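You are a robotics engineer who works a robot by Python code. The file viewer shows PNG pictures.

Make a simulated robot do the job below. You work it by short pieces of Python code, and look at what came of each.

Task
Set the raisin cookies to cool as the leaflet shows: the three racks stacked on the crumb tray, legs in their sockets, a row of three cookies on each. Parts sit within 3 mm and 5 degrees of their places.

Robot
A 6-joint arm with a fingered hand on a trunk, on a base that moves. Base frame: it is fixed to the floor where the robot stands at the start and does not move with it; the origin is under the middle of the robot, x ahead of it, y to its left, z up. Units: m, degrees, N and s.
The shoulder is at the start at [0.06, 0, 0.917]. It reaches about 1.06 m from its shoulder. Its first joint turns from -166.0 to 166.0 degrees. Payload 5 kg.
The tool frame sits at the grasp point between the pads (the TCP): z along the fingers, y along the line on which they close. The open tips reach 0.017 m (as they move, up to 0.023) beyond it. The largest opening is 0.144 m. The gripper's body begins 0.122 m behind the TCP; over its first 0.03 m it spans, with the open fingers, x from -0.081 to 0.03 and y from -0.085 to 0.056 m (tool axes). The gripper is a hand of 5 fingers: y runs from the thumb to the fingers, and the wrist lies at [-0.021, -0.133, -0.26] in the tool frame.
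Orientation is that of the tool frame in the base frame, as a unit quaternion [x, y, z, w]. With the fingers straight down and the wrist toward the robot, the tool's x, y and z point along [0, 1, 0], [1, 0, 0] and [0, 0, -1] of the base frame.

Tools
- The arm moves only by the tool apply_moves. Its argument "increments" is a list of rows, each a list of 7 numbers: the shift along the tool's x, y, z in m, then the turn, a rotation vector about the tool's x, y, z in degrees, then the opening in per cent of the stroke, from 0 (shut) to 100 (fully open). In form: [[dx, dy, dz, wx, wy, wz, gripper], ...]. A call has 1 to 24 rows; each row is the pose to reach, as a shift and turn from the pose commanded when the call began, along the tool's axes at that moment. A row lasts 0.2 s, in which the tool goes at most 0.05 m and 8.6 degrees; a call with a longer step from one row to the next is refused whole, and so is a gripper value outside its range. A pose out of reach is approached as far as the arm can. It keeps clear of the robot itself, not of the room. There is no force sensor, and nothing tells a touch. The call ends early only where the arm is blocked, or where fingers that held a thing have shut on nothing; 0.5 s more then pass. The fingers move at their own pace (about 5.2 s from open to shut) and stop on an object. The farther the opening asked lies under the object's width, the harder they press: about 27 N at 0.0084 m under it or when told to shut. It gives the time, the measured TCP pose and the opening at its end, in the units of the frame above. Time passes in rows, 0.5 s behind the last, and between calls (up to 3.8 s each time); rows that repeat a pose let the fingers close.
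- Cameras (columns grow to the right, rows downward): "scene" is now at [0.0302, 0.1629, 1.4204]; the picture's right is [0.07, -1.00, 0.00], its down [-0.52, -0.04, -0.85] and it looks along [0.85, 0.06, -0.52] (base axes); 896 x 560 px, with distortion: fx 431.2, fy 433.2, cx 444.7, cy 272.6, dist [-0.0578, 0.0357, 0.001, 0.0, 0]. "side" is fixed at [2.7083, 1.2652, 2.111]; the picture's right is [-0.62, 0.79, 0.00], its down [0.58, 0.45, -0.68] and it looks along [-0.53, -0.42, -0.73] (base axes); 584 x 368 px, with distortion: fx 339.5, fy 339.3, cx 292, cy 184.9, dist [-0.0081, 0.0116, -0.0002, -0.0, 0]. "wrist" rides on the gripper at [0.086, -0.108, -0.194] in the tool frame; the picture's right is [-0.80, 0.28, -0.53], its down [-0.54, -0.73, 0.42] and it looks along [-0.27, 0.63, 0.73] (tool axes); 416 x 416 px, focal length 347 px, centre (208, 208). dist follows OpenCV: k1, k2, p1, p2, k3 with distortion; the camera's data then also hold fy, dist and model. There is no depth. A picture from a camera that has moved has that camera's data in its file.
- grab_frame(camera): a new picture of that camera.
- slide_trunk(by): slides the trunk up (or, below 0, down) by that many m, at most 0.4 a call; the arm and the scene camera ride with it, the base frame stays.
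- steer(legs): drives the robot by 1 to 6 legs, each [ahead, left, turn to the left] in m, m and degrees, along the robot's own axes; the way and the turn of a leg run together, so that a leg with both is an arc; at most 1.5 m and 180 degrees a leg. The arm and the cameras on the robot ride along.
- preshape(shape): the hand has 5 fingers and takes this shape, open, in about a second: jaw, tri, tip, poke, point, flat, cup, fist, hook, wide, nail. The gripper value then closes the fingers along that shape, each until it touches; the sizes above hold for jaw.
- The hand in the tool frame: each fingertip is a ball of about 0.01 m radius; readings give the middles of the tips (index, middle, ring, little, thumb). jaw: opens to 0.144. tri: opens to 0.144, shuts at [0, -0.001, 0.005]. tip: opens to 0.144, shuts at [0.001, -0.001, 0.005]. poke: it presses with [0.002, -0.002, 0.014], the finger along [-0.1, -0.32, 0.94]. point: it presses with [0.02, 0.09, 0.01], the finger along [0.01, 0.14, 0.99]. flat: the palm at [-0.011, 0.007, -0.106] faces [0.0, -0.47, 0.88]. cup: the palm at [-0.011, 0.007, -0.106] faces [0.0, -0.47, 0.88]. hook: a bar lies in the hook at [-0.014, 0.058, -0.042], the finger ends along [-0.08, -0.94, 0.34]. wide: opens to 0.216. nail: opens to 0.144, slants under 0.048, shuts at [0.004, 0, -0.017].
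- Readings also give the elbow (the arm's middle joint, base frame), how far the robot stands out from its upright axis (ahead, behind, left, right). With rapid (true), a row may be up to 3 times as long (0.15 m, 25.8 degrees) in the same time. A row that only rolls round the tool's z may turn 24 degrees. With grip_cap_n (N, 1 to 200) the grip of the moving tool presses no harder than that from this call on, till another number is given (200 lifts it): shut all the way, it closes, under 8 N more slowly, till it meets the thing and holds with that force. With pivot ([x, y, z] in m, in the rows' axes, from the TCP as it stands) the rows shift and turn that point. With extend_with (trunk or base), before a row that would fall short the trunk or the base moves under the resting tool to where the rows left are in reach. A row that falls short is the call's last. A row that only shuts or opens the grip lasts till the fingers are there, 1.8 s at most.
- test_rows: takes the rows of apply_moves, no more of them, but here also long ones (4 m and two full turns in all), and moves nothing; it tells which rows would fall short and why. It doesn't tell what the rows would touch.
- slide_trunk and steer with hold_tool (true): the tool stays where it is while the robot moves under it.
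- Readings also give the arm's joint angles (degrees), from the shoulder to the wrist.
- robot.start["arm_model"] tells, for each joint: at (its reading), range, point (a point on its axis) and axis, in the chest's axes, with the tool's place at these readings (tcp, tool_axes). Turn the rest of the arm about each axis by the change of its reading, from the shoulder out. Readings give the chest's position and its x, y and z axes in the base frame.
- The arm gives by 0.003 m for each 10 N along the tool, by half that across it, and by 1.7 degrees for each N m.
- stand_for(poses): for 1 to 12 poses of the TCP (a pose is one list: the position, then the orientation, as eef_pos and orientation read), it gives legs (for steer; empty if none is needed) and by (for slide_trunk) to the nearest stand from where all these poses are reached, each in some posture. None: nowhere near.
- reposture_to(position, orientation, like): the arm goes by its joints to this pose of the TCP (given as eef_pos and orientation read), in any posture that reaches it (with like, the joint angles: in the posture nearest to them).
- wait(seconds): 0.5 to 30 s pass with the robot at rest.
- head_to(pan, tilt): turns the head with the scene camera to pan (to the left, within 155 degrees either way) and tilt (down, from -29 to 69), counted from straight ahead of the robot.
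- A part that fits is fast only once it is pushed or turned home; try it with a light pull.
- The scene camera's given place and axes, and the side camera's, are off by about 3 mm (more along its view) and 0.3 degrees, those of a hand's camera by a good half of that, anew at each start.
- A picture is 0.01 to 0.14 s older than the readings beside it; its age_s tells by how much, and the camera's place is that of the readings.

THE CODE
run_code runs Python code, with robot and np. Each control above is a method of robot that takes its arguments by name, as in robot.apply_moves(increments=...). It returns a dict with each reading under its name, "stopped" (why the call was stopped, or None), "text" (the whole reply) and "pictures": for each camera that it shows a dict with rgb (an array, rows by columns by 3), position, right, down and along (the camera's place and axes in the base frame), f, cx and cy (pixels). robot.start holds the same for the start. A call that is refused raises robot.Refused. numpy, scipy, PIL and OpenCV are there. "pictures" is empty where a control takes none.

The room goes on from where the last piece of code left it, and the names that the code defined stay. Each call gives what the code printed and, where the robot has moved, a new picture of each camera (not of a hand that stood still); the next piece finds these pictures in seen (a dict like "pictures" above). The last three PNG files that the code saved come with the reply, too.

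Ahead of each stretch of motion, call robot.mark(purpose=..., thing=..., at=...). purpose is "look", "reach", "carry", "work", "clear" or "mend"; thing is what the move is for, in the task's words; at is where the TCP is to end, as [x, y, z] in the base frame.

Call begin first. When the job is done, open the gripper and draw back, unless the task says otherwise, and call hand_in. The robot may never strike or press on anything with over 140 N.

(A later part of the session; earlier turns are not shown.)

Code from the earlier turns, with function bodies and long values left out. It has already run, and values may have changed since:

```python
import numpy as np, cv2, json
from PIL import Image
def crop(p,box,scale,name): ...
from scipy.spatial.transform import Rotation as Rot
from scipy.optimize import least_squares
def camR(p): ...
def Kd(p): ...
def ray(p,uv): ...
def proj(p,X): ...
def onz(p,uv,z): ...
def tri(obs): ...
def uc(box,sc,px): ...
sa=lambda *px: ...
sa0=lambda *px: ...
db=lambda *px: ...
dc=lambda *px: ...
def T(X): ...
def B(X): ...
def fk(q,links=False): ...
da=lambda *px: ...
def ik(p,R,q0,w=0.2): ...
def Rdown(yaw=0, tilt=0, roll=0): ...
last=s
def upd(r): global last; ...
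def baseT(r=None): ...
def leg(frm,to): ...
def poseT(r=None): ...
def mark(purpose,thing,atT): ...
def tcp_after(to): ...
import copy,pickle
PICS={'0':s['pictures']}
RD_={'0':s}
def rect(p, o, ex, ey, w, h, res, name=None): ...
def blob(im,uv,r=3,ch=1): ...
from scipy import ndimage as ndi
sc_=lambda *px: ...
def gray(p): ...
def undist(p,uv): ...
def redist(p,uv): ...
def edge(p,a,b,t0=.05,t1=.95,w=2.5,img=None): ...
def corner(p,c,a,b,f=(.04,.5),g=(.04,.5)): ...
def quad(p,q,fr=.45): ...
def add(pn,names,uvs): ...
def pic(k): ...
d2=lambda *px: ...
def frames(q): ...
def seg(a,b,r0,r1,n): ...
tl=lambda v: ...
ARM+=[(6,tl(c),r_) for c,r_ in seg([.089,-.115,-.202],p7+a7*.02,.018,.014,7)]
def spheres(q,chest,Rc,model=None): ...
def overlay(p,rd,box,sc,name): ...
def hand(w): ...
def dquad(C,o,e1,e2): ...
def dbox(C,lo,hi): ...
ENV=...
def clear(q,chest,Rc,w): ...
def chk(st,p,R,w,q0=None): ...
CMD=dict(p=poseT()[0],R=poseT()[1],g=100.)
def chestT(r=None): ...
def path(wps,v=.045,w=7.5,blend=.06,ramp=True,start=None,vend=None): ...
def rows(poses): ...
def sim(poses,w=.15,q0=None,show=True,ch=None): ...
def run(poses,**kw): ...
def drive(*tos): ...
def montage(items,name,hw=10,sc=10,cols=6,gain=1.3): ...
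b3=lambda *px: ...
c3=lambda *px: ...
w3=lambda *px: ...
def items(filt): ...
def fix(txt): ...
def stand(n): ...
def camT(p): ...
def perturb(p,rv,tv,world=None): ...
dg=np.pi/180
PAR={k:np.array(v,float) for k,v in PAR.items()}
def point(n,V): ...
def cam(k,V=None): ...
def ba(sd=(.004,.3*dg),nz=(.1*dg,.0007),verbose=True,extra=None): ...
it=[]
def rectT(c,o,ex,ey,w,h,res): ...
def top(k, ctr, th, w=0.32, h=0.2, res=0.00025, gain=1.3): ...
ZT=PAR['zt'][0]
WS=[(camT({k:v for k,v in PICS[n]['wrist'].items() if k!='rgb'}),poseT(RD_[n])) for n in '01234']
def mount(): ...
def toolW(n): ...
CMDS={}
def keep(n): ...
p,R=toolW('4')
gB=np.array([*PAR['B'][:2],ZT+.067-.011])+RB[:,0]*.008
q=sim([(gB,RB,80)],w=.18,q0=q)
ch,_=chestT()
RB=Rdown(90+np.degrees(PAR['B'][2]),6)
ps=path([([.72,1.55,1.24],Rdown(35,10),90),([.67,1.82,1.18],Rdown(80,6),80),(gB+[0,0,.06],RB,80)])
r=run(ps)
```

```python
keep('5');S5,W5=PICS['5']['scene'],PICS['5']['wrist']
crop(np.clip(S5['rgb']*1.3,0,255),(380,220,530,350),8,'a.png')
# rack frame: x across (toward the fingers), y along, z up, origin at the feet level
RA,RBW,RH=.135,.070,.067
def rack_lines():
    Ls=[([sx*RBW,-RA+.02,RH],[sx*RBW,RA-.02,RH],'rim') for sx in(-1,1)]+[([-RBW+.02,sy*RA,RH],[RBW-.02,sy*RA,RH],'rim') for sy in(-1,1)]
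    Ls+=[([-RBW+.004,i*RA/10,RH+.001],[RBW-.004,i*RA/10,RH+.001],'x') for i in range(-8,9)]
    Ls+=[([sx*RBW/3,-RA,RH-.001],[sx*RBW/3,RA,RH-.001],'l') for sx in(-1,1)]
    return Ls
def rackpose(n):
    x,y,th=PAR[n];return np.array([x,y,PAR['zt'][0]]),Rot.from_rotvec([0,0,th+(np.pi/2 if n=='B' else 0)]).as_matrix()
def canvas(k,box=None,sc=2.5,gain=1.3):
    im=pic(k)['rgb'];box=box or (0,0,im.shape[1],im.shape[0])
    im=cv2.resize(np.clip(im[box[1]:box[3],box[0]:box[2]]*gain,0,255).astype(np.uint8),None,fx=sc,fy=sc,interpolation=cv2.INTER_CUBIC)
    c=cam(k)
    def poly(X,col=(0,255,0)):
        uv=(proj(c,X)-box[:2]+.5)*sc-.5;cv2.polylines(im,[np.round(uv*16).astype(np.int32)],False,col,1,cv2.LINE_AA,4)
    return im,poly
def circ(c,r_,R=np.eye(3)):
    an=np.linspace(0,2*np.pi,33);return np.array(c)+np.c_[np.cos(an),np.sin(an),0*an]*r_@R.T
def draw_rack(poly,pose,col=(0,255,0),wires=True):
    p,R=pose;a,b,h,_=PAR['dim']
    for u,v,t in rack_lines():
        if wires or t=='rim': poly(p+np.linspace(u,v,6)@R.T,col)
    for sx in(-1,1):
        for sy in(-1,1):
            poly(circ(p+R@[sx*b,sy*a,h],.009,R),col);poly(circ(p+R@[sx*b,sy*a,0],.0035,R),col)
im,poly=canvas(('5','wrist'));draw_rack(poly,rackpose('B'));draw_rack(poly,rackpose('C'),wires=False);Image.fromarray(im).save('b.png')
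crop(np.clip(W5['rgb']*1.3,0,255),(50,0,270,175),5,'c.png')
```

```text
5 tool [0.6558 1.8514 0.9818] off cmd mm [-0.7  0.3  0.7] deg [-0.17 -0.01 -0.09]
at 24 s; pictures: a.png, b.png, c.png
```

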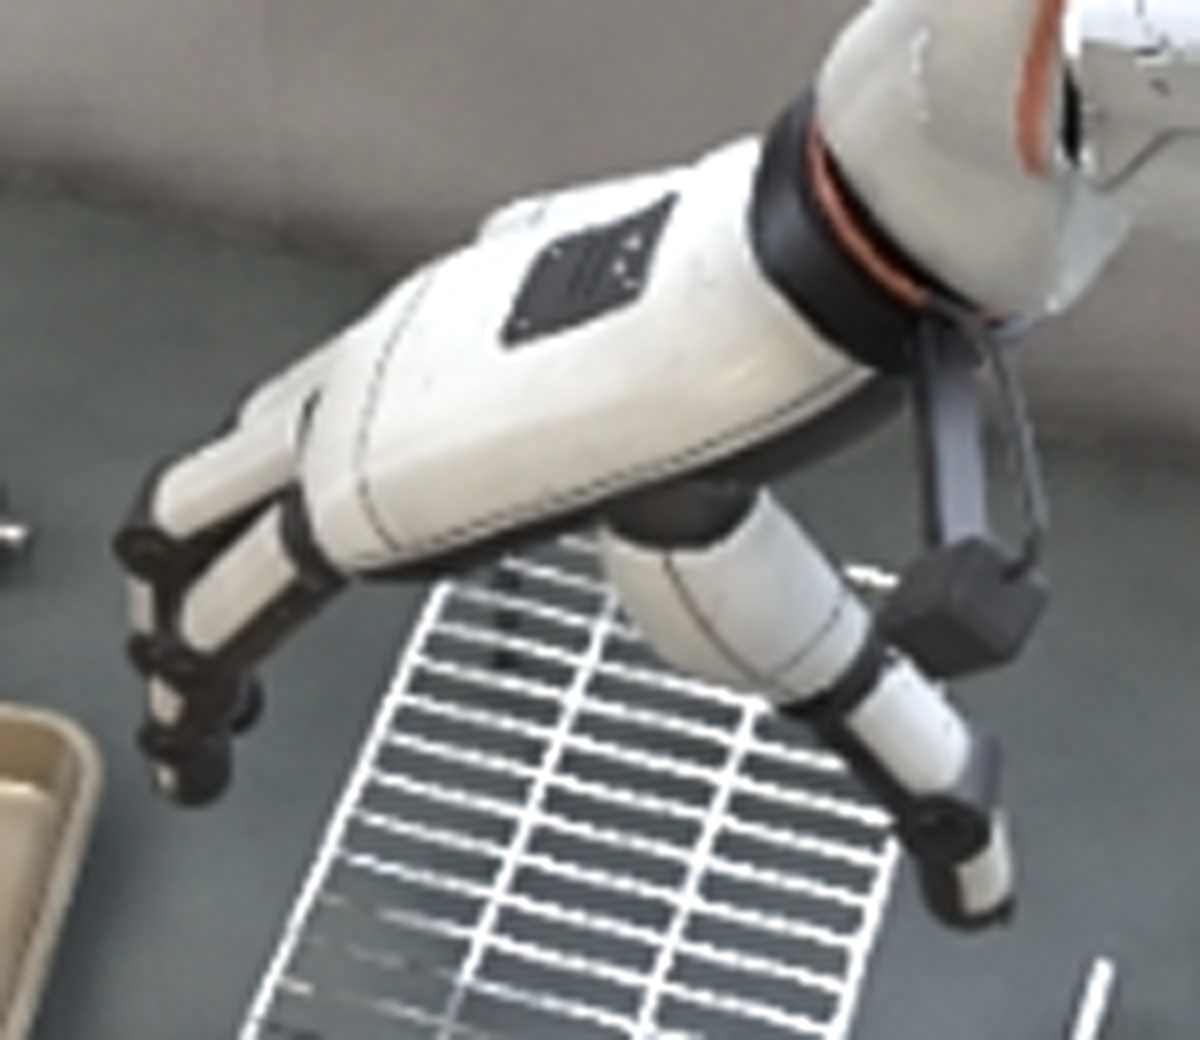

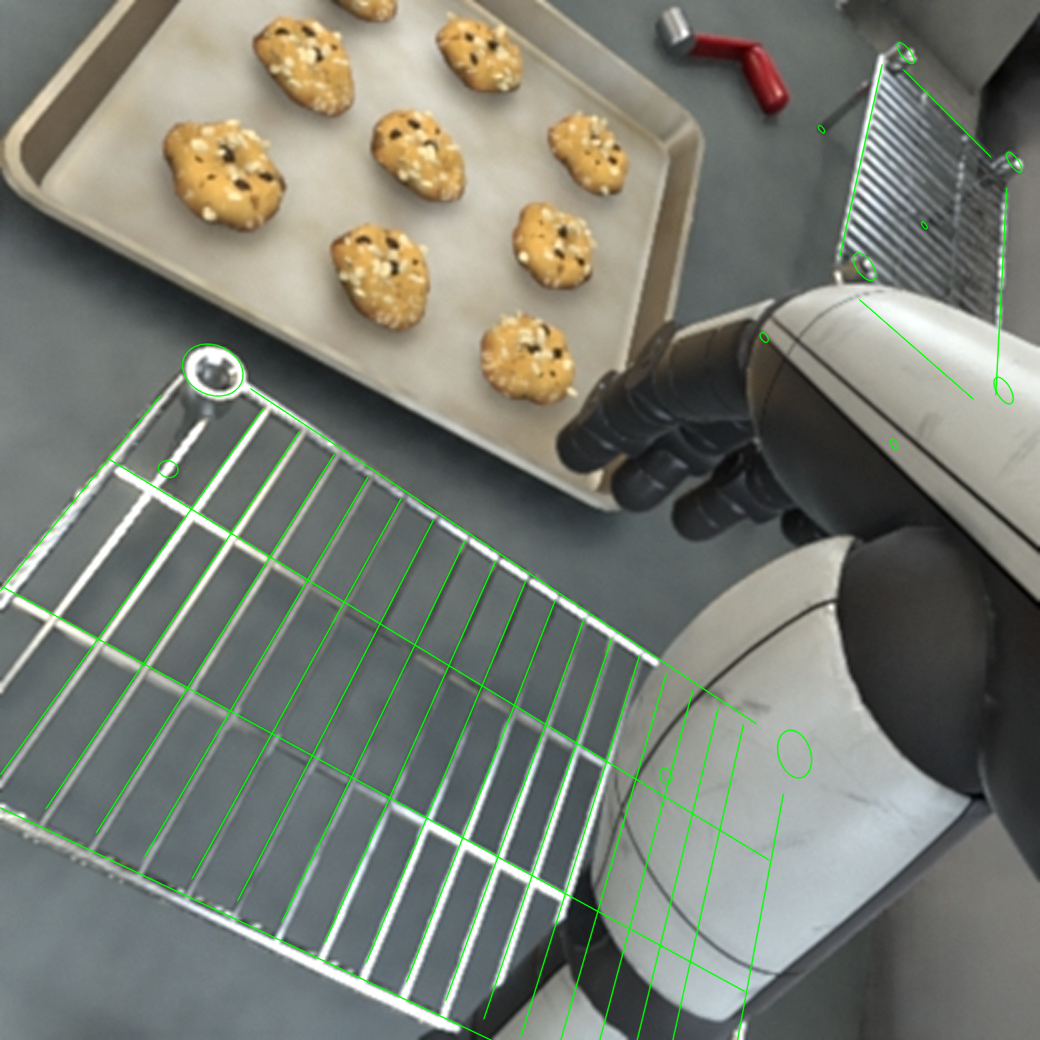

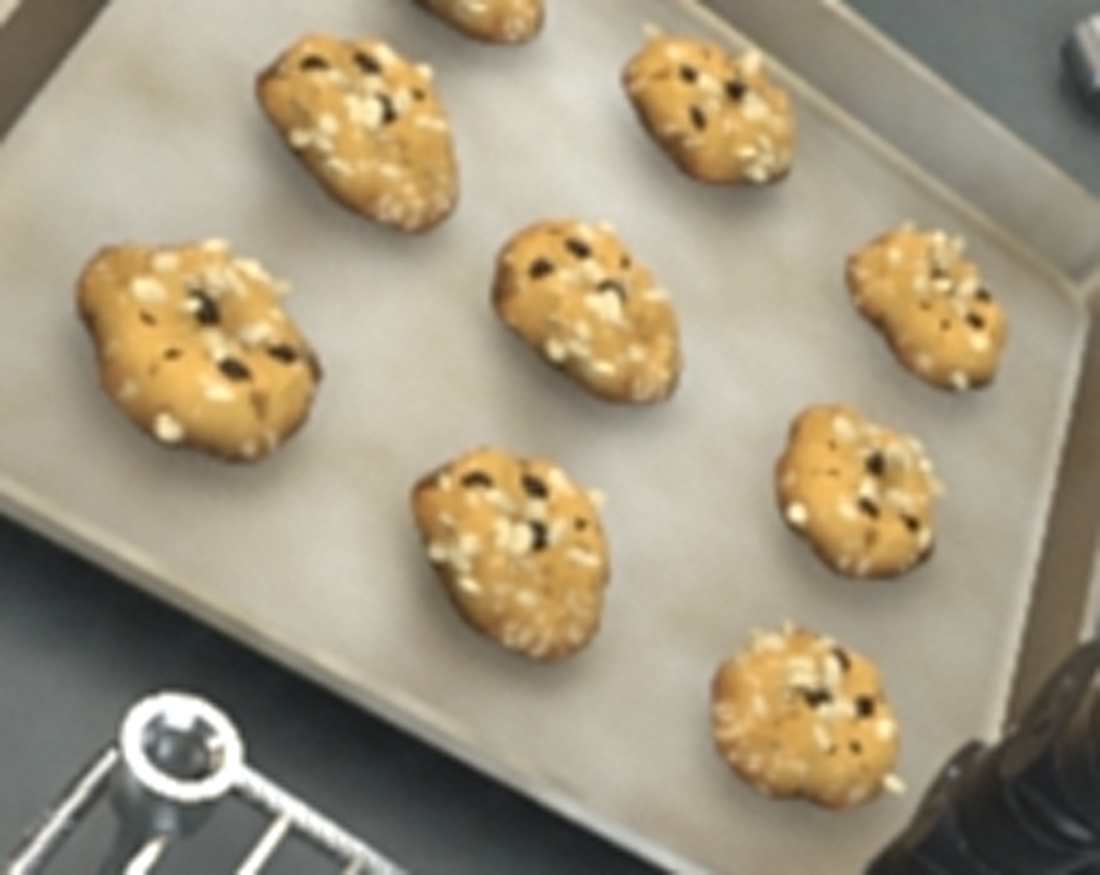

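```python
def sideview(n,x=0,name='a.png',gain=1.6):
    p,R=toolW(n);res=.00025
    im=np.clip(rectT(cam((n,'scene')),p+R@[x,.14,-.16],-R[:,1],R[:,2],.28,.2,res)*gain,0,255).astype(np.uint8)
    for t in RD_[n]['fingertips']: cv2.circle(im,(int((.14-t[1])/res),int((t[2]+.16)/res)),int(.01/res),(0,255,0),1)
    cv2.line(im,(0,640),(1120,640),(255,0,0),1);Image.fromarray(im).save(name)
sideview('5',0.0)
```

```text
at 24 s; pictures: a.png
```

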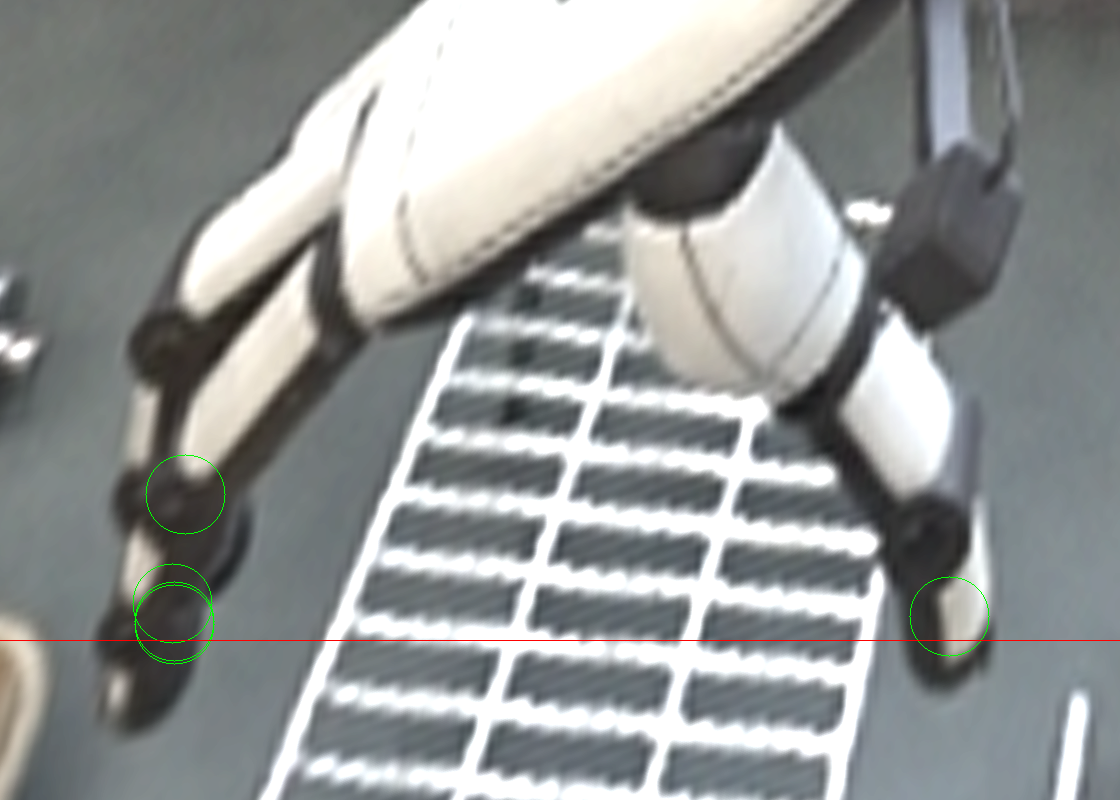

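```python
RB=Rdown(90+np.degrees(PAR['B'][2]),3)
gB=np.array([*PAR['B'][:2],ZT+.067-.004])+RB[:,0]*.008
mark('reach','rack',gB)
ps=path([(gB,RB,74)],v=.025)
r=run(ps+[(gB,RB,58)]*2,grip_cap_n=15);print(r['fingertips'])
```

```text
t 26.4 at [0.6573 1.8557 0.9411] err mm [ 0.8  4.6 13.1] deg [ 3.05 -0.26 -0.04] w 0.1368 q [-24.8, 27.1, 0.0, 109.6, 43.2, 49.0, -123.3] chest z 1.1762
[[0.009, 0.0823, 0.0047], [-0.0155, 0.0855, 0.0026], [-0.0388, 0.0776, -0.0004], [-0.0605, 0.0758, -0.0238], [0.0002, -0.0659, 0.0065]]
at 26 s; pictures: scene, wrist, side
```

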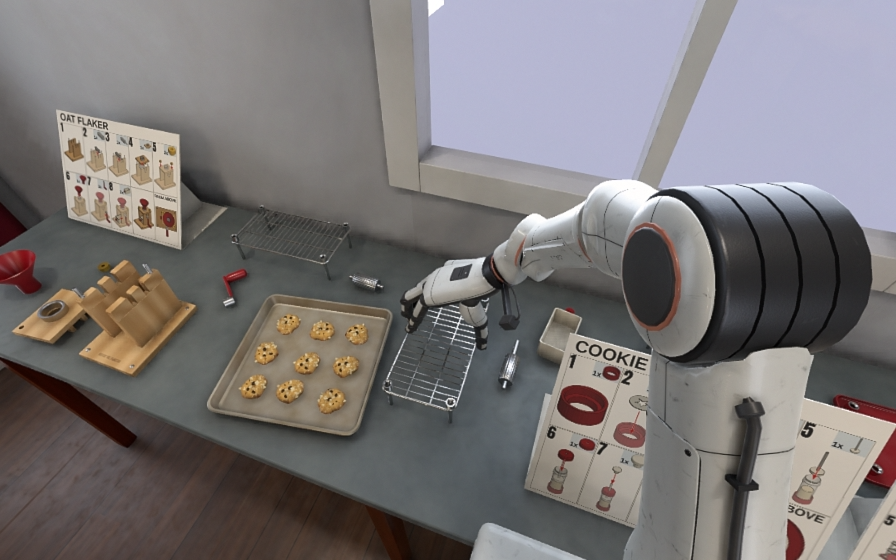

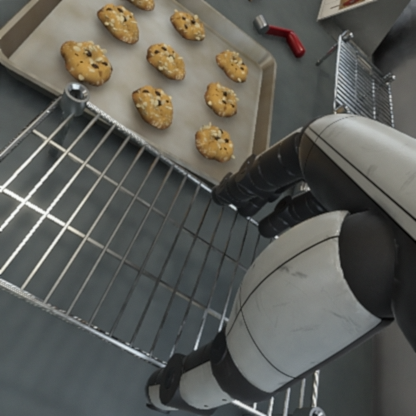

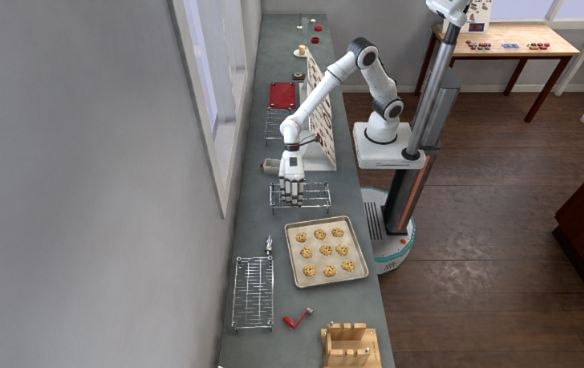

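```python
keep('6');S6,W6=PICS['6']['scene'],PICS['6']['wrist']
print(last['text'])
crop(np.clip(S6['rgb']*1.3,0,255),(370,270,520,430),7,'a.png')
im,poly=canvas(('6','wrist'));draw_rack(poly,rackpose('B'),wires=False);draw_rack(poly,rackpose('C'),wires=False);Image.fromarray(im).save('b.png')
crop(PICS['6']['side'],(255,140,345,230),10,'c.png')
print(np.array([p for p,_,_ in ps]))
```

```text
6 tool [0.6567 1.8551 0.9416] off cmd mm [ 0.2  4.  13.6] deg [ 3.14 -0.31 -0.13]
t: 26.4
eef_pos: [1.8648, 0.631, 0.9411]
orientation: [0.422, 0.907, -0.001, 0.003]
grip_width: 0.1368
shape: wide
fingertips: [[0.009, 0.0823, 0.0047], [-0.0155, 0.0855, 0.0026], [-0.0388, 0.0776, -0.0004], [-0.0605, 0.0758, -0.0238], [0.0002, -0.0659, 0.0065]]
joint angles: [-24.8, 27.1, 0.0, 109.6, 43.2, 49.0, -123.3]
elbow: [1.5002, 0.6753, 1.4701]
joints allow a turn about the tool's z of: [40.0, -70.0]
trunk travel left (down, up): [-0.585, 0.005]
robot x, y, heading: [1.2875, 0.8106, -52.5]
stands out: [0.583, 0.319, 0.458, 0.319]
chest position: [1.2888, 0.8114, 1.1762]
chest axes: [[0.6112, -0.7915, -0.0001], [0.7915, 0.6112, -0.0007], [0.0006, 0.0004, 1.0]]
head pan, tilt: [20.0, 47.0]
[[0.6566 1.8511 0.9713]
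 [0.6566 1.8511 0.9537]
 [0.6566 1.8511 0.936 ]
 [0.6566 1.8511 0.928 ]]
at 26 s; pictures: a.png, b.png, c.png
```

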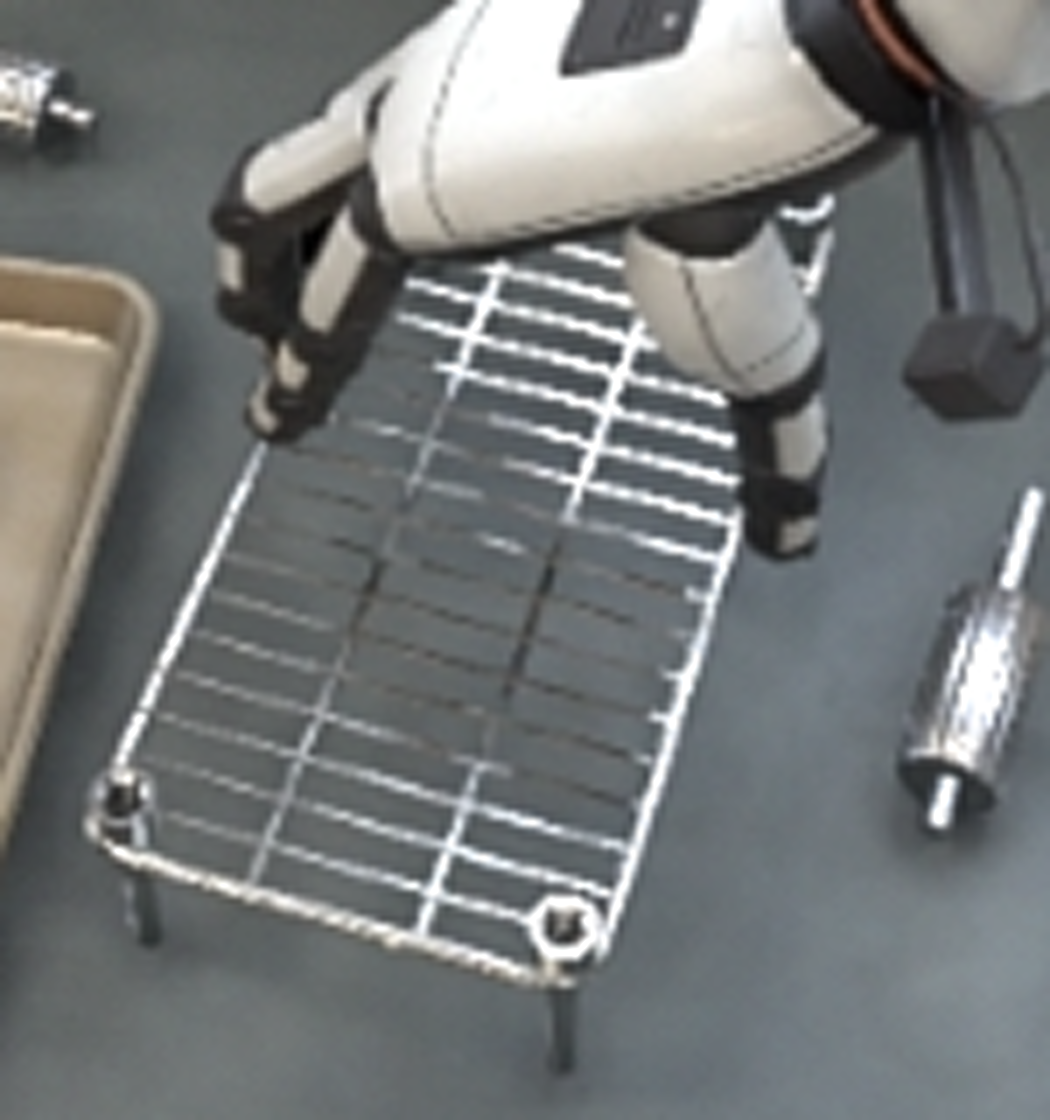

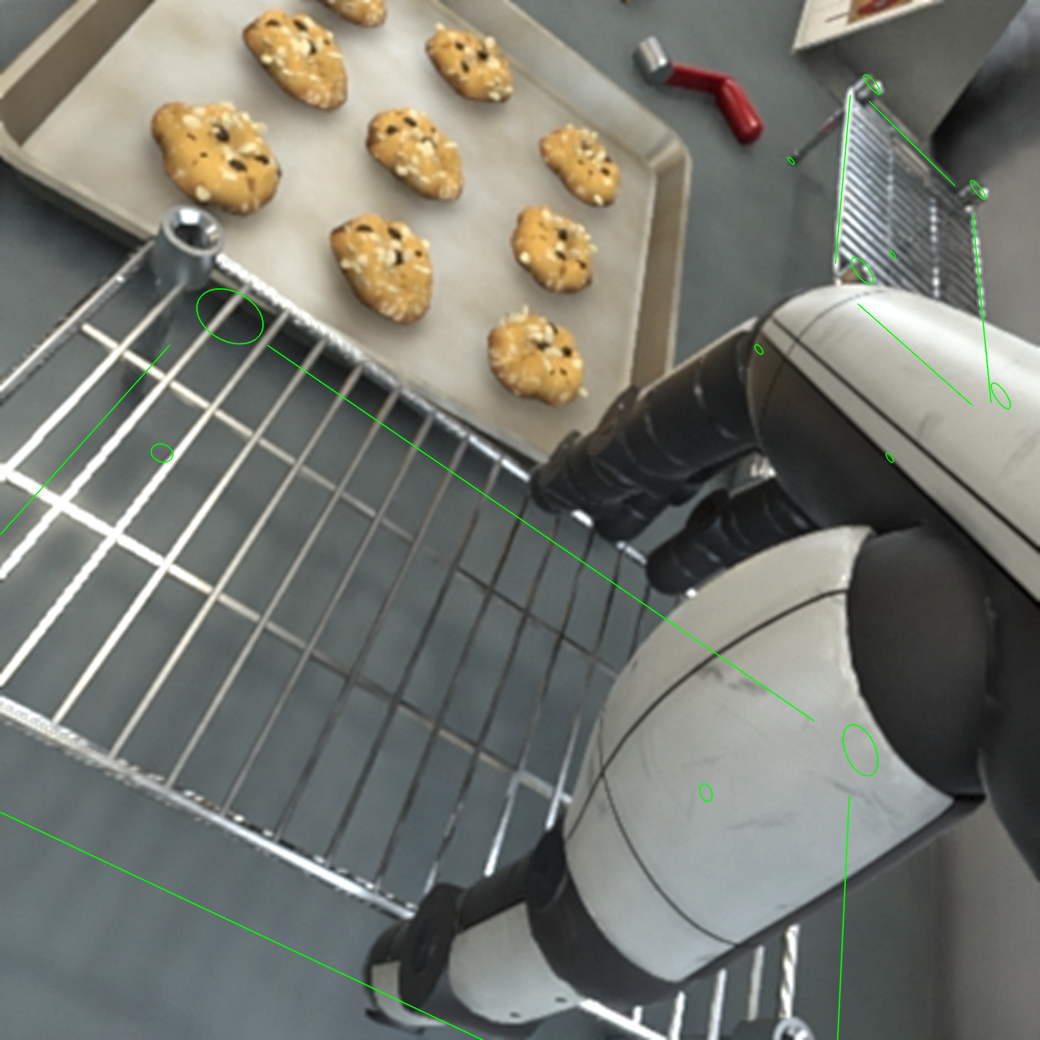

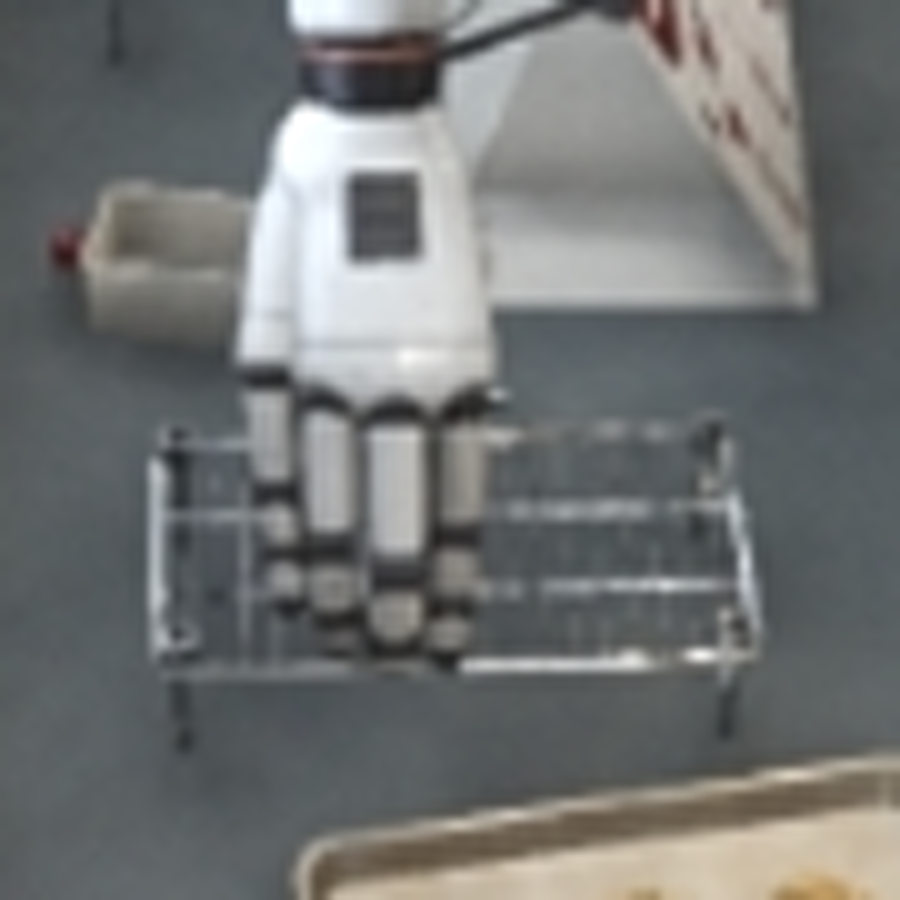

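```python
def pnp_rack(obs,init,planar=False):
    def mk(x):
        if planar: x=np.array([x[0],x[1],0,0,0,x[2]])
        return init[0]+x[:3],Rot.from_rotvec(x[3:]).as_matrix()@init[1]
    def f(x):
        p,R=mk(x);return np.concatenate([proj(cam(k),p+R@np.array(l))[0]-uv for k,l,uv in obs])
    r=least_squares(f,np.zeros(3 if planar else 6));return mk(r.x),r.fun
def ridge_obs(k,pose,mask=None,w=3.):
    c=cam(k);g=gray(c);p,R=pose;out=[];Hh,Ww=g.shape
    for u,v,t in rack_lines():
        u=np.array(u);v=np.array(v);n=int(np.linalg.norm(v-u)/.004)
        for X in np.linspace(u,v,n):
            if t=='x' and (min(abs(abs(X[0])-RBW/3),abs(abs(X[0])-RBW))<.006): continue
            if t!='x' and abs(u[0]-v[0])<1e-6 and abs((X[1]/(RA/10))%1-.5)>.2: continue
            a,b=proj(c,[p+R@X,p+R@(X+(v-u)*.01)])
            if not(8<a[0]<Ww-8 and 8<a[1]<Hh-8): continue
            if mask is not None and not mask[int(a[1]),int(a[0])]: continue
            d=(b-a)/np.linalg.norm(b-a);nn=np.array([-d[1],d[0]])
            rad=(.002 if t=='rim' else .001)*c['f']/((p+R@X-c['position'])@c['along'])
            ss=np.arange(-w-rad,w+rad+.01,.25);uv=a+ss[:,None]*nn
            val=np.mean([ndi.map_coordinates(g,[(uv+j*d)[:,1],(uv+j*d)[:,0]],order=1) for j in(-1,0,1)],0)
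            bg=np.linspace(val[:2].mean(),val[-2:].mean(),len(ss));dv=np.abs(val-bg)
            if dv.max()<12 or abs(bg[0]-bg[-1])>.5*dv.max(): continue
            wt=np.clip(dv/dv.max()-.2,0,.3)
            out.append((k,X,a+nn*(wt*ss).sum()/wt.sum(),nn))
    return out
def handmask(k,grow=4):
    c=cam(k);rd=RD_[k[0]];ch,Rc=chestT(rd)
    model=[m for m in ARM if k[1]!='wrist']+hand(rd['grip_width'])
    C,rr=spheres(rd['joint angles'],ch,Rc,model);m=np.ones(c['rgb'].shape[:2],np.uint8)
    for cc,r_ in zip(C,rr):
        v=cc-c['position'];d=np.linalg.norm(v);v/=d
        if v@c['along']<.45 or d<r_*1.3: continue
        e1=np.cross(v,[0,.1,1]);e1/=np.linalg.norm(e1);e2=np.cross(v,e1);an=np.linspace(0,6.283,24)
        cv2.fillPoly(m,[proj(c,cc+r_/np.sqrt(1-(r_/d)**2)*(np.cos(an)[:,None]*e1+np.sin(an)[:,None]*e2)).astype(np.int32)],0)
    return ndi.binary_erosion(m,iterations=grow,border_value=1)
def fit_rack(ks,pose,planar=False,pts=(),masks=None):
    masks=masks or {k:handmask(k) for k in ks}
    for it in range(3):
        ob={k:ridge_obs(k,pose,masks[k],(4. if it==0 else 3.) if k[1]=='wrist' else 2.) for k in ks}
        ctr=pose[0]+pose[1]@[0,0,RH]
        def mk(x):
            if planar: x=np.array([x[0],x[1],0,0,0,x[2]])
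            R=Rot.from_rotvec(x[3:]).as_matrix()@pose[1];return ctr+x[:3]-R@[0,0,RH],R
        def f(x):
            p,R=mk(x)
            res=[((proj(cam(k),p+np.array([o[1] for o in l])@R.T)-[o[2] for o in l])*[o[3] for o in l]).sum(1) for k,l in ob.items() if l]
            res+=[3*(proj(cam(k),p+R@np.array(l))[0]-uv) for k,l,uv in pts]
            return np.concatenate(res)
        r=least_squares(f,np.zeros(3 if planar else 6),loss='soft_l1',f_scale=.3,x_scale=.001);pose=mk(r.x)
    print('fit',ks,'n',[len(l) for l in ob.values()],'med',round(float(np.median(np.abs(r.fun))),2),'feet ctr',pose[0],'rpy',Rot.from_matrix(pose[1]).as_euler('xyz',degrees=True))
    return pose
a_,b_,h_,_=PAR['dim'];s6=lambda *px: uc((370,270),7,px)
ob=[(('6','scene'),[b_,a_,h_],s6(122,796)),(('6','scene'),[-b_,a_,h_],s6(562,925)),(('6','scene'),[b_,a_,0],s6(149,938)),(('6','scene'),[-b_,a_,0],s6(561,1064)),(('6','wrist'),[b_,a_,h_],uc((0,0),2.5,(191,232)))]
pose,e=pnp_rack(ob,rackpose('B'),True);print(pose[0],e)
pB=fit_rack([('6','wrist')],pose);pB2=fit_rack([('6','scene')],pose);pB=fit_rack([('6','wrist'),('6','scene')],pose)
_=fit_rack([('5','wrist')],rackpose('B'));_=fit_rack([('4','scene')],rackpose('B'));_=fit_rack([('5','wrist'),('4','scene')],rackpose('B'));_=fit_rack([('4','wrist')],rackpose('A'))
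```

```text
[0.6408 1.8678 0.865 ] [ 0.617  -0.4635  0.8779  0.5537  0.6291 -0.7464  0.553  -0.0761  0.3443 -1.3575]
fit [('6', 'wrist')] n [304] med 0.11 feet ctr [0.6421 1.8684 0.8642] rpy [ 0.2001 -0.1474 92.0878]
fit [('6', 'scene')] n [269] med 0.09 feet ctr [0.6416 1.8711 0.8622] rpy [-0.2962 -0.1603 92.1578]
fit [('6', 'wrist'), ('6', 'scene')] n [304, 266] med 0.53 feet ctr [0.6428 1.8705 0.8631] rpy [-0.4345 -0.8409 92.1753]
fit [('5', 'wrist')] n [333] med 0.13 feet ctr [0.6657 1.8499 0.8644] rpy [ 0.1514  0.0873 91.9248]
fit [('4', 'scene')] n [574] med 0.07 feet ctr [0.666  1.8521 0.8619] rpy [-0.214  -0.2079 91.9838]
fit [('5', 'wrist'), ('4', 'scene')] n [339, 575] med 0.25 feet ctr [0.6661 1.8514 0.8623] rpy [-0.1105 -0.3537 92.0316]
fit [('4', 'wrist')] n [528] med 0.05 feet ctr [0.7547 1.3267 0.8653] rpy [ 0.4195  0.3274 -1.5683]
at 26 s; pictures: none, as the robot has not moved
```

```python
RB=Rdown(92.05,3)
gB=np.array([.642,1.8690,ZT+.067-.004])+RB[:,0]*.008
mark('mend','rack',gB+[0,0,.03])
p0=CMD['p'].copy()
ps=[(p0+[0,0,.015],RB,62),(p0+[0,0,.03],RB,70)]+[(p0+[0,0,.03]+(gB-p0)*t,RB,80) for t in(.2,.5,.8,1)]
r=run(ps);print(r['fingertips'])
```

```text
t 27.9 at [0.6331 1.8687 0.959 ] err mm [-0.9 -0.   1. ] deg [-0.28 -0.02 -0.2 ] w 0.1707 q [-28.9, 23.3, 0.0, 110.9, 37.3, 47.2, -113.2] chest z 1.1764
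[[0.0077, 0.0969, -0.0042], [-0.0151, 0.0967, -0.0037], [-0.039, 0.0968, -0.0096], [-0.0583, 0.0858, -0.0313], [0.0002, -0.0962, -0.0043]]
at 28 s; pictures: scene, wrist, side
```

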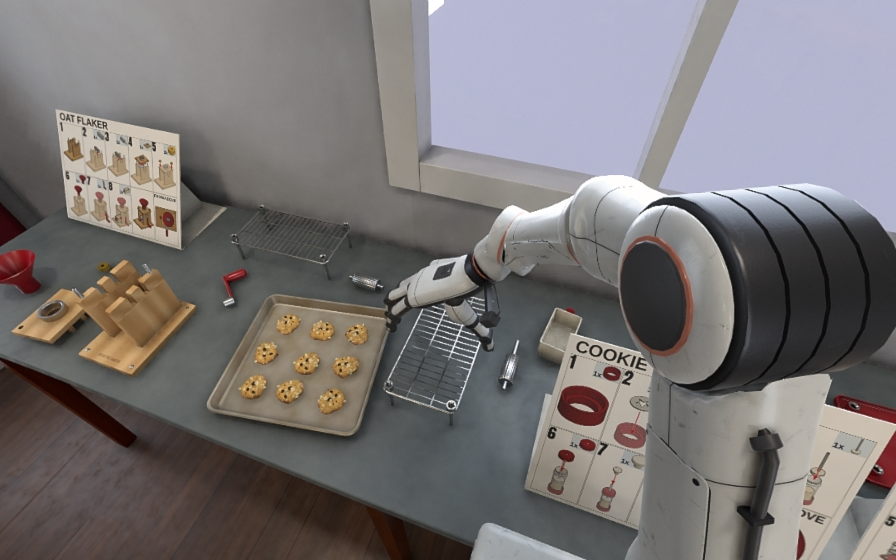

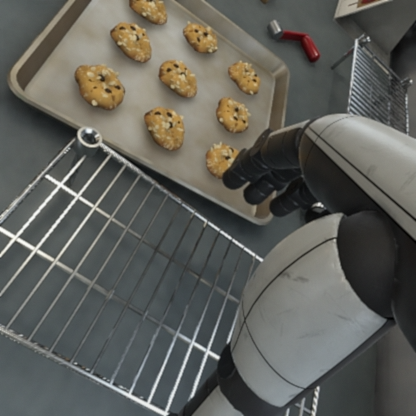

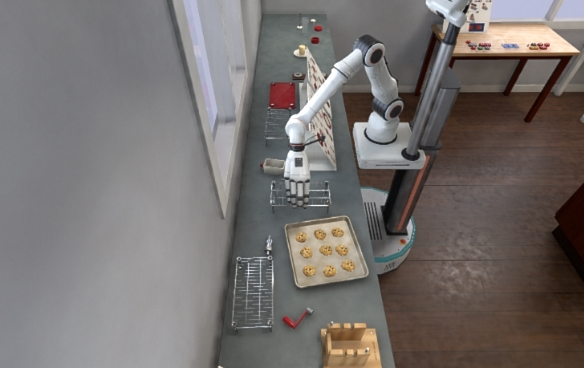

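```python
keep('7')
pB=fit_rack([('7','wrist')],(np.array([.642,1.8684,.8645]),Rot.from_euler('z',92.05,degrees=True).as_matrix()))
print(proj(cam(('7','wrist')),pB[0]+pB[1]@[b_,a_,h_]))
c=pB[0]+pB[1]@[0,0,RH]
if np.linalg.norm(c[:2]-[.642,1.8684])<.004:
    RB=Rdown(Rot.from_matrix(pB[1]).as_euler('xyz',degrees=True)[2],3)
    gB=np.array([c[0],c[1],ZT+.067-.0045])+RB[:,0]*.008
    mark('reach','rack',gB)
    r=run(path([(gB,RB,76)],v=.018));print(r['fingertips'])
```

```text
7 tool [0.6349 1.8686 0.9589] off cmd mm [ 0.9 -0.1  0.8] deg [-0.31 -0.17 -0.24]
fit [('7', 'wrist')] n [309] med 0.19 feet ctr [0.642  1.8621 0.864 ] rpy [ 0.1037  0.0434 89.987 ]
[[ 88.7019 137.46  ]]
at 28 s; pictures: none, as the robot has not moved
```

```python
pB=fit_rack([('7','wrist')],pB);_=fit_rack([('7','scene')],pB)
im,poly=canvas(('7','wrist'));draw_rack(poly,pB);Image.fromarray(im).save('a.png')
```

```text
fit [('7', 'wrist')] n [308] med 0.19 feet ctr [0.642 1.862 0.864] rpy [ 0.1217  0.0382 89.9875]
fit [('7', 'scene')] n [302] med 0.08 feet ctr [0.6401 1.8647 0.8618] rpy [-0.5202 -0.2022 90.1842]
at 28 s; pictures: a.png
```

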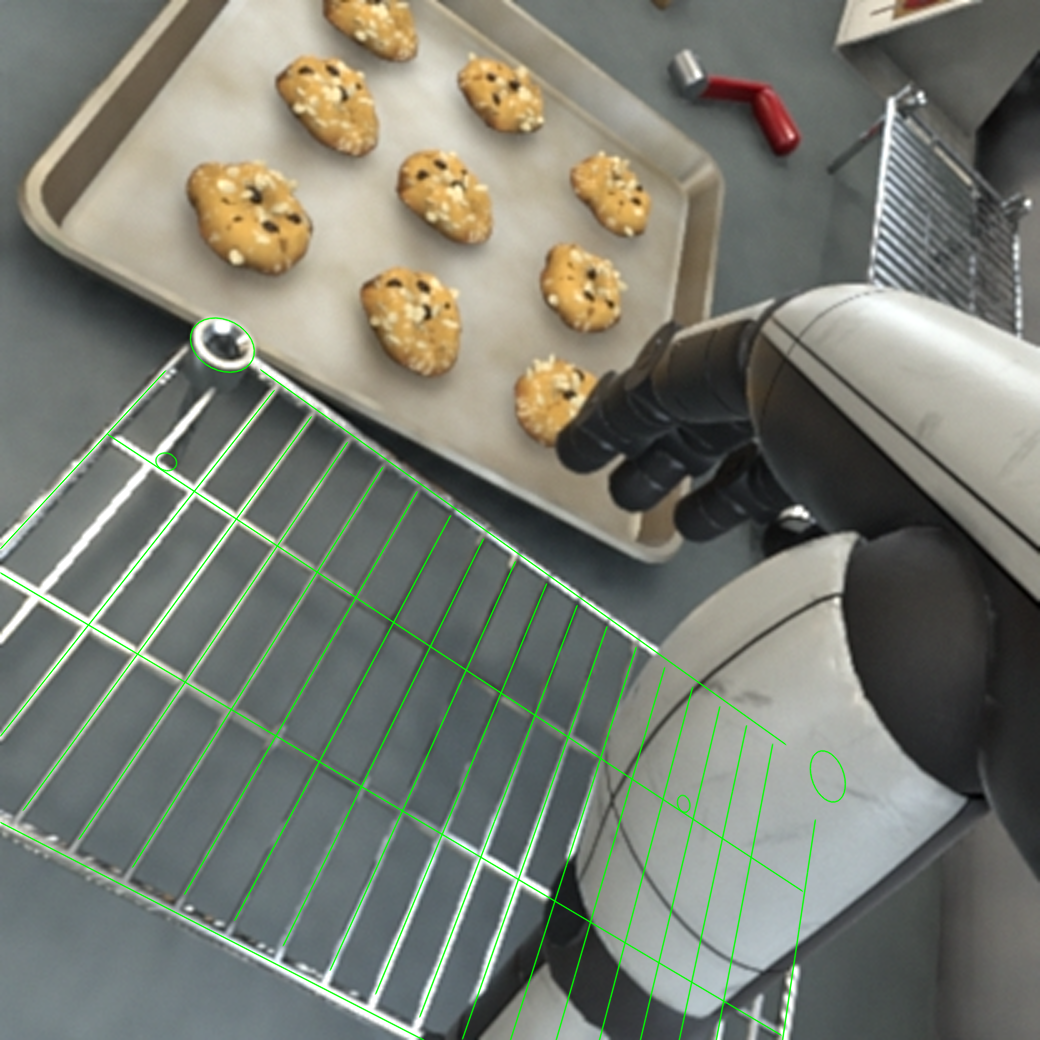

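```python
RB=Rdown(90.2,3)
gB=np.array([.6415,1.8625,.864+.067-.0042])+RB[:,0]*.008
mark('reach','rack',gB)
r=run(path([(gB+[0,0,.018],RB,79),(gB,RB,76)],v=.016,blend=.008));print(r['fingertips'])
```

```text
t 29.1 at [0.6328 1.8611 0.9274] err mm [-0.7 -1.4  0.6] deg [-0.18 -0.01  0.01] w 0.1643 q [-28.4, 25.9, 0.0, 112.6, 42.9, 43.4, -116.6] chest z 1.1765
[[0.0094, 0.0904, -0.001], [-0.0151, 0.0924, -0.0013], [-0.0389, 0.0926, -0.0063], [-0.0613, 0.0871, -0.0309], [0.0002, -0.0927, -0.0033]]
at 29 s; pictures: scene, wrist, side
```

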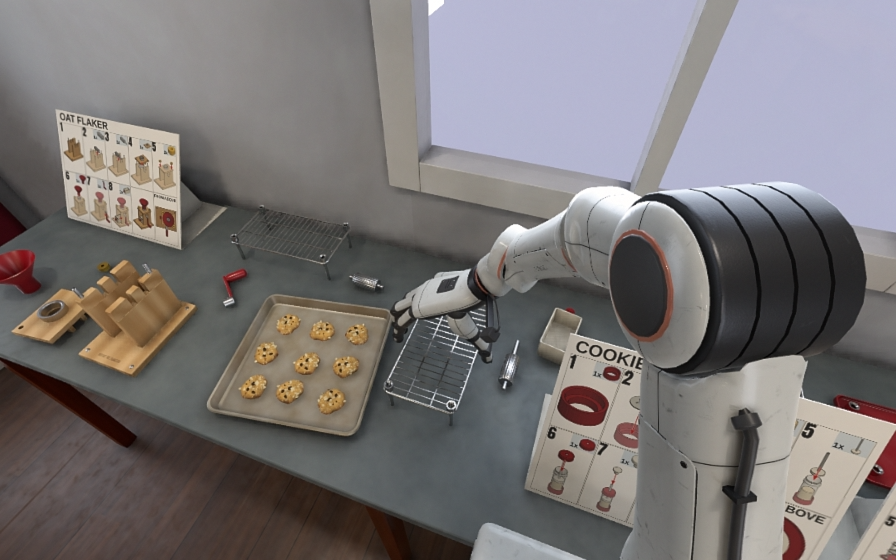

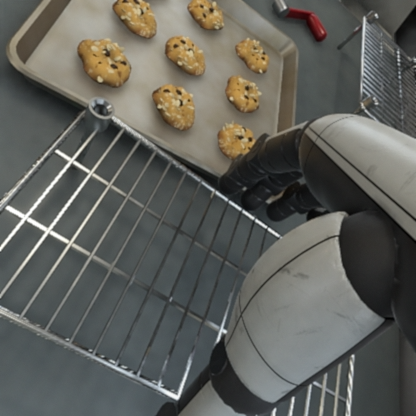

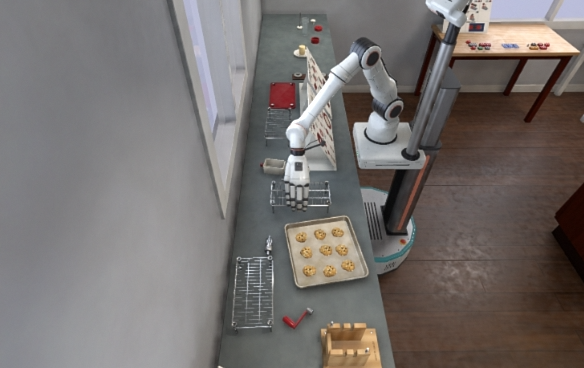

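```python
keep('8');pB8=fit_rack([('8','wrist')],pB)
r=run([(gB,RB,58)],grip_cap_n=15);print(r['fingertips'])
```

```text
8 tool [0.6337 1.8624 0.9281] off cmd mm [ 0.2 -0.   1.3] deg [-0.23  0.05 -0.03]
fit [('8', 'wrist')] n [281] med 0.14 feet ctr [0.6407 1.8625 0.8639] rpy [ 0.5412 -0.1401 90.1996]
t 30.4 at [0.6346 1.8628 0.9287] err mm [1.1 0.3 1.9] deg [-0.18 -0.01 -0.09] w 0.1429 q [-28.4, 25.8, 0.0, 112.5, 42.6, 43.4, -116.2] chest z 1.1765
[[0.0088, 0.0823, 0.0047], [-0.0151, 0.0786, 0.0056], [-0.039, 0.0798, 0.0006], [-0.0611, 0.0767, -0.0235], [-0.0006, -0.0822, 0.0033]]
at 30 s; pictures: scene, wrist, side
```

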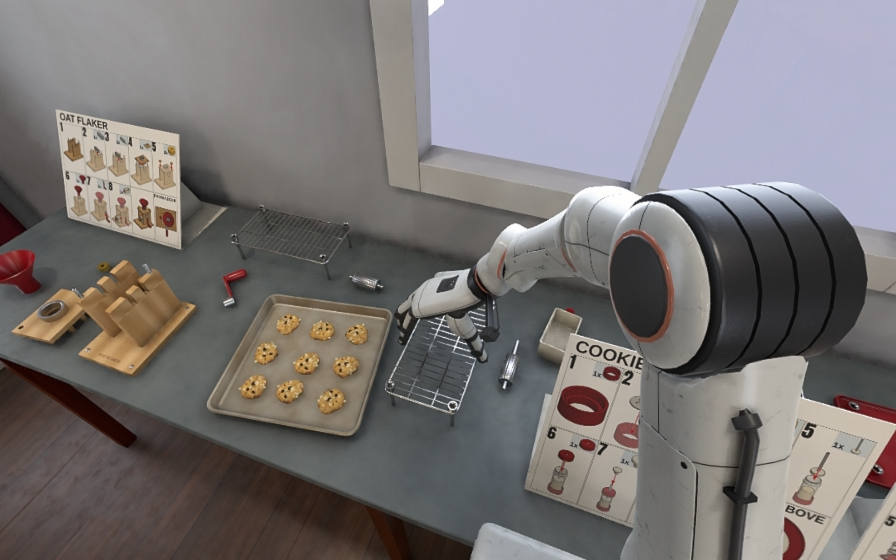

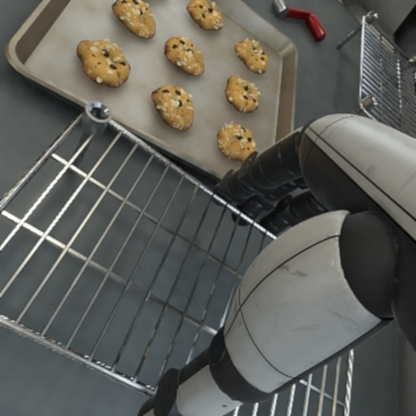

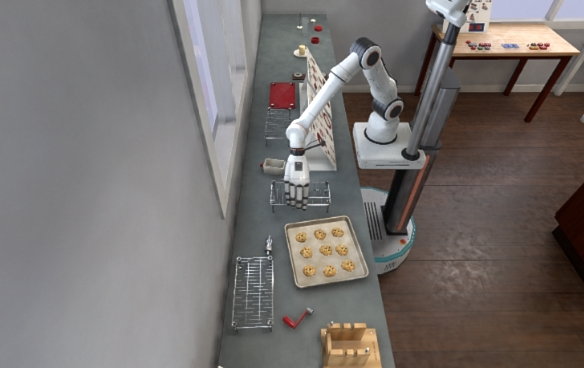

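```python
keep('9');pB9=fit_rack([('9','wrist')],pB8)
def inhand(n,pose):
    p,R=toolW(n);return R.T@(pose[0]-p),R.T@pose[1]
def held(n,G):
    p,R=toolW(n) if isinstance(n,str) else n
    return p+R@G[0],R@G[1]
G=inhand('9',pB9);print(G)
mark('carry','rack',[.741,.951,.935])
r=run(path([(gB+[0,0,.04],RB,58)],v=.025));print(r['fingertips'])
```

```text
9 tool [0.6343 1.862  0.9294] off cmd mm [ 0.8 -0.5  2.6] deg [-0.47 -0.03 -0.12]
fit [('9', 'wrist')] n [267] med 0.11 feet ctr [0.6414 1.8589 0.8644] rpy [ 0.39   -0.1764 90.1274]
(array([-0.007 ,  0.0008,  0.065 ]), array([[ 0.0008,  1.    , -0.0074],
       [ 0.998 , -0.0013, -0.0636],
       [-0.0636, -0.0073, -0.9979]]))
t 31.3 at [0.6319 1.8628 0.9685] err mm [-1.6  0.4  1.7] deg [-0.13 -0.11 -0.09] w 0.1304 q [-28.4, 21.6, 0.0, 112.1, 37.4, 46.8, -111.6] chest z 1.1764
[[0.0091, 0.0718, 0.0069], [-0.0144, 0.0734, 0.006], [-0.0397, 0.0752, 0.0001], [-0.0606, 0.0761, -0.025], [-0.0002, -0.0667, 0.0058]]
at 31 s; pictures: scene, wrist, side
```

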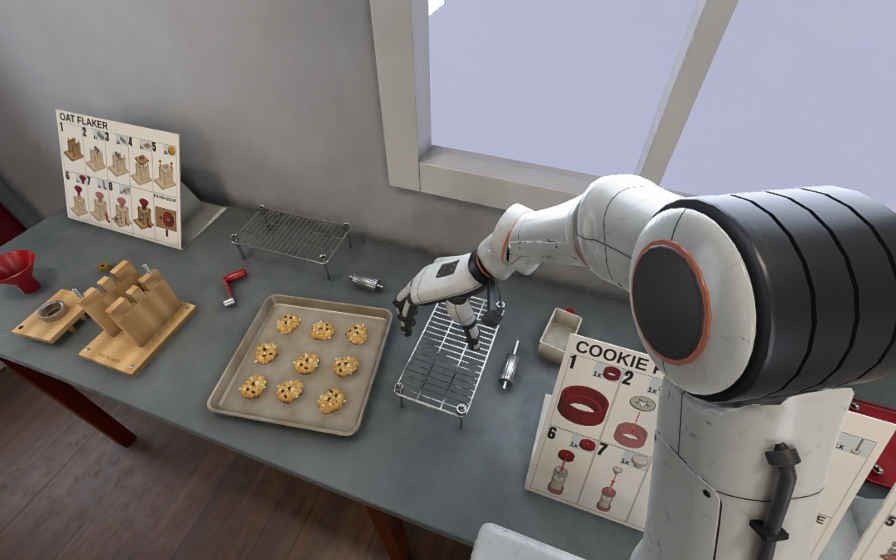

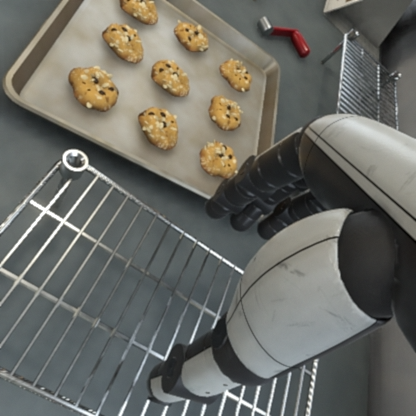

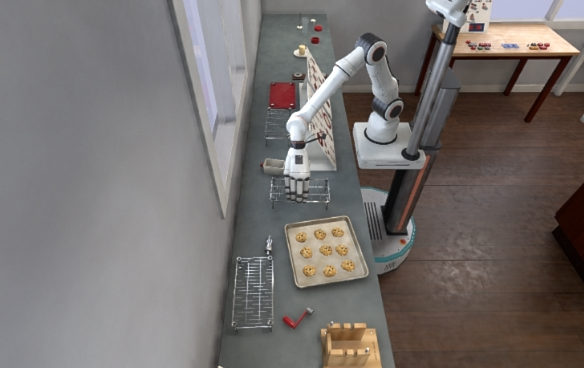

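```python
keep('10')
ob=[(('10','scene'),[b_,a_,h_],(398,387)),(('10','scene'),[-b_,a_,h_],(462.5,408.5)),(('10','wrist'),[b_,a_,h_],(75,159))]
pose,e=pnp_rack(ob,pB,True);pB=fit_rack([('10','wrist')],pose);_=fit_rack([('10','scene')],pB)
sideview('9',0,'a.png',2.0)
ims=[]
for n in('8','9','10'):
    im,poly=canvas((n,'wrist'),(110,300,270,416),5,2.0);p,R=toolW(n);c=cam((n,'wrist'))
    t=p+R@RD_[n]['fingertips'][4];poly(circ(t,.01,Rot.align_vectors([t-c['position']],[[0,0,1]])[0].as_matrix()));ims.append(im)
Image.fromarray(np.vstack(ims[1:])).save('b.png')
ims=[]
for n in('8','9','10'):
    im,poly=canvas((n,'scene'),(450,305,505,375),8,2.0);p,R=toolW(n);c=cam((n,'scene'))
    t=p+R@RD_[n]['fingertips'][4];poly(circ(t,.01,Rot.align_vectors([t-c['position']],[[0,0,1]])[0].as_matrix()));ims.append(im)
Image.fromarray(np.hstack(ims)).save('c.png')
```

```text
10 tool [0.6335 1.8631 0.9676] off cmd mm [-0.   0.7  0.8] deg [-0.17 -0.22 -0.08]
fit [('10', 'wrist')] n [263] med 0.16 feet ctr [0.6427 1.8399 0.864 ] rpy [ 0.0886  0.0097 88.8384]
fit [('10', 'scene')] n [299] med 0.07 feet ctr [0.641  1.8417 0.8621] rpy [-0.4046  0.0075 88.8367]
at 31 s; pictures: a.png, b.png, c.png
```

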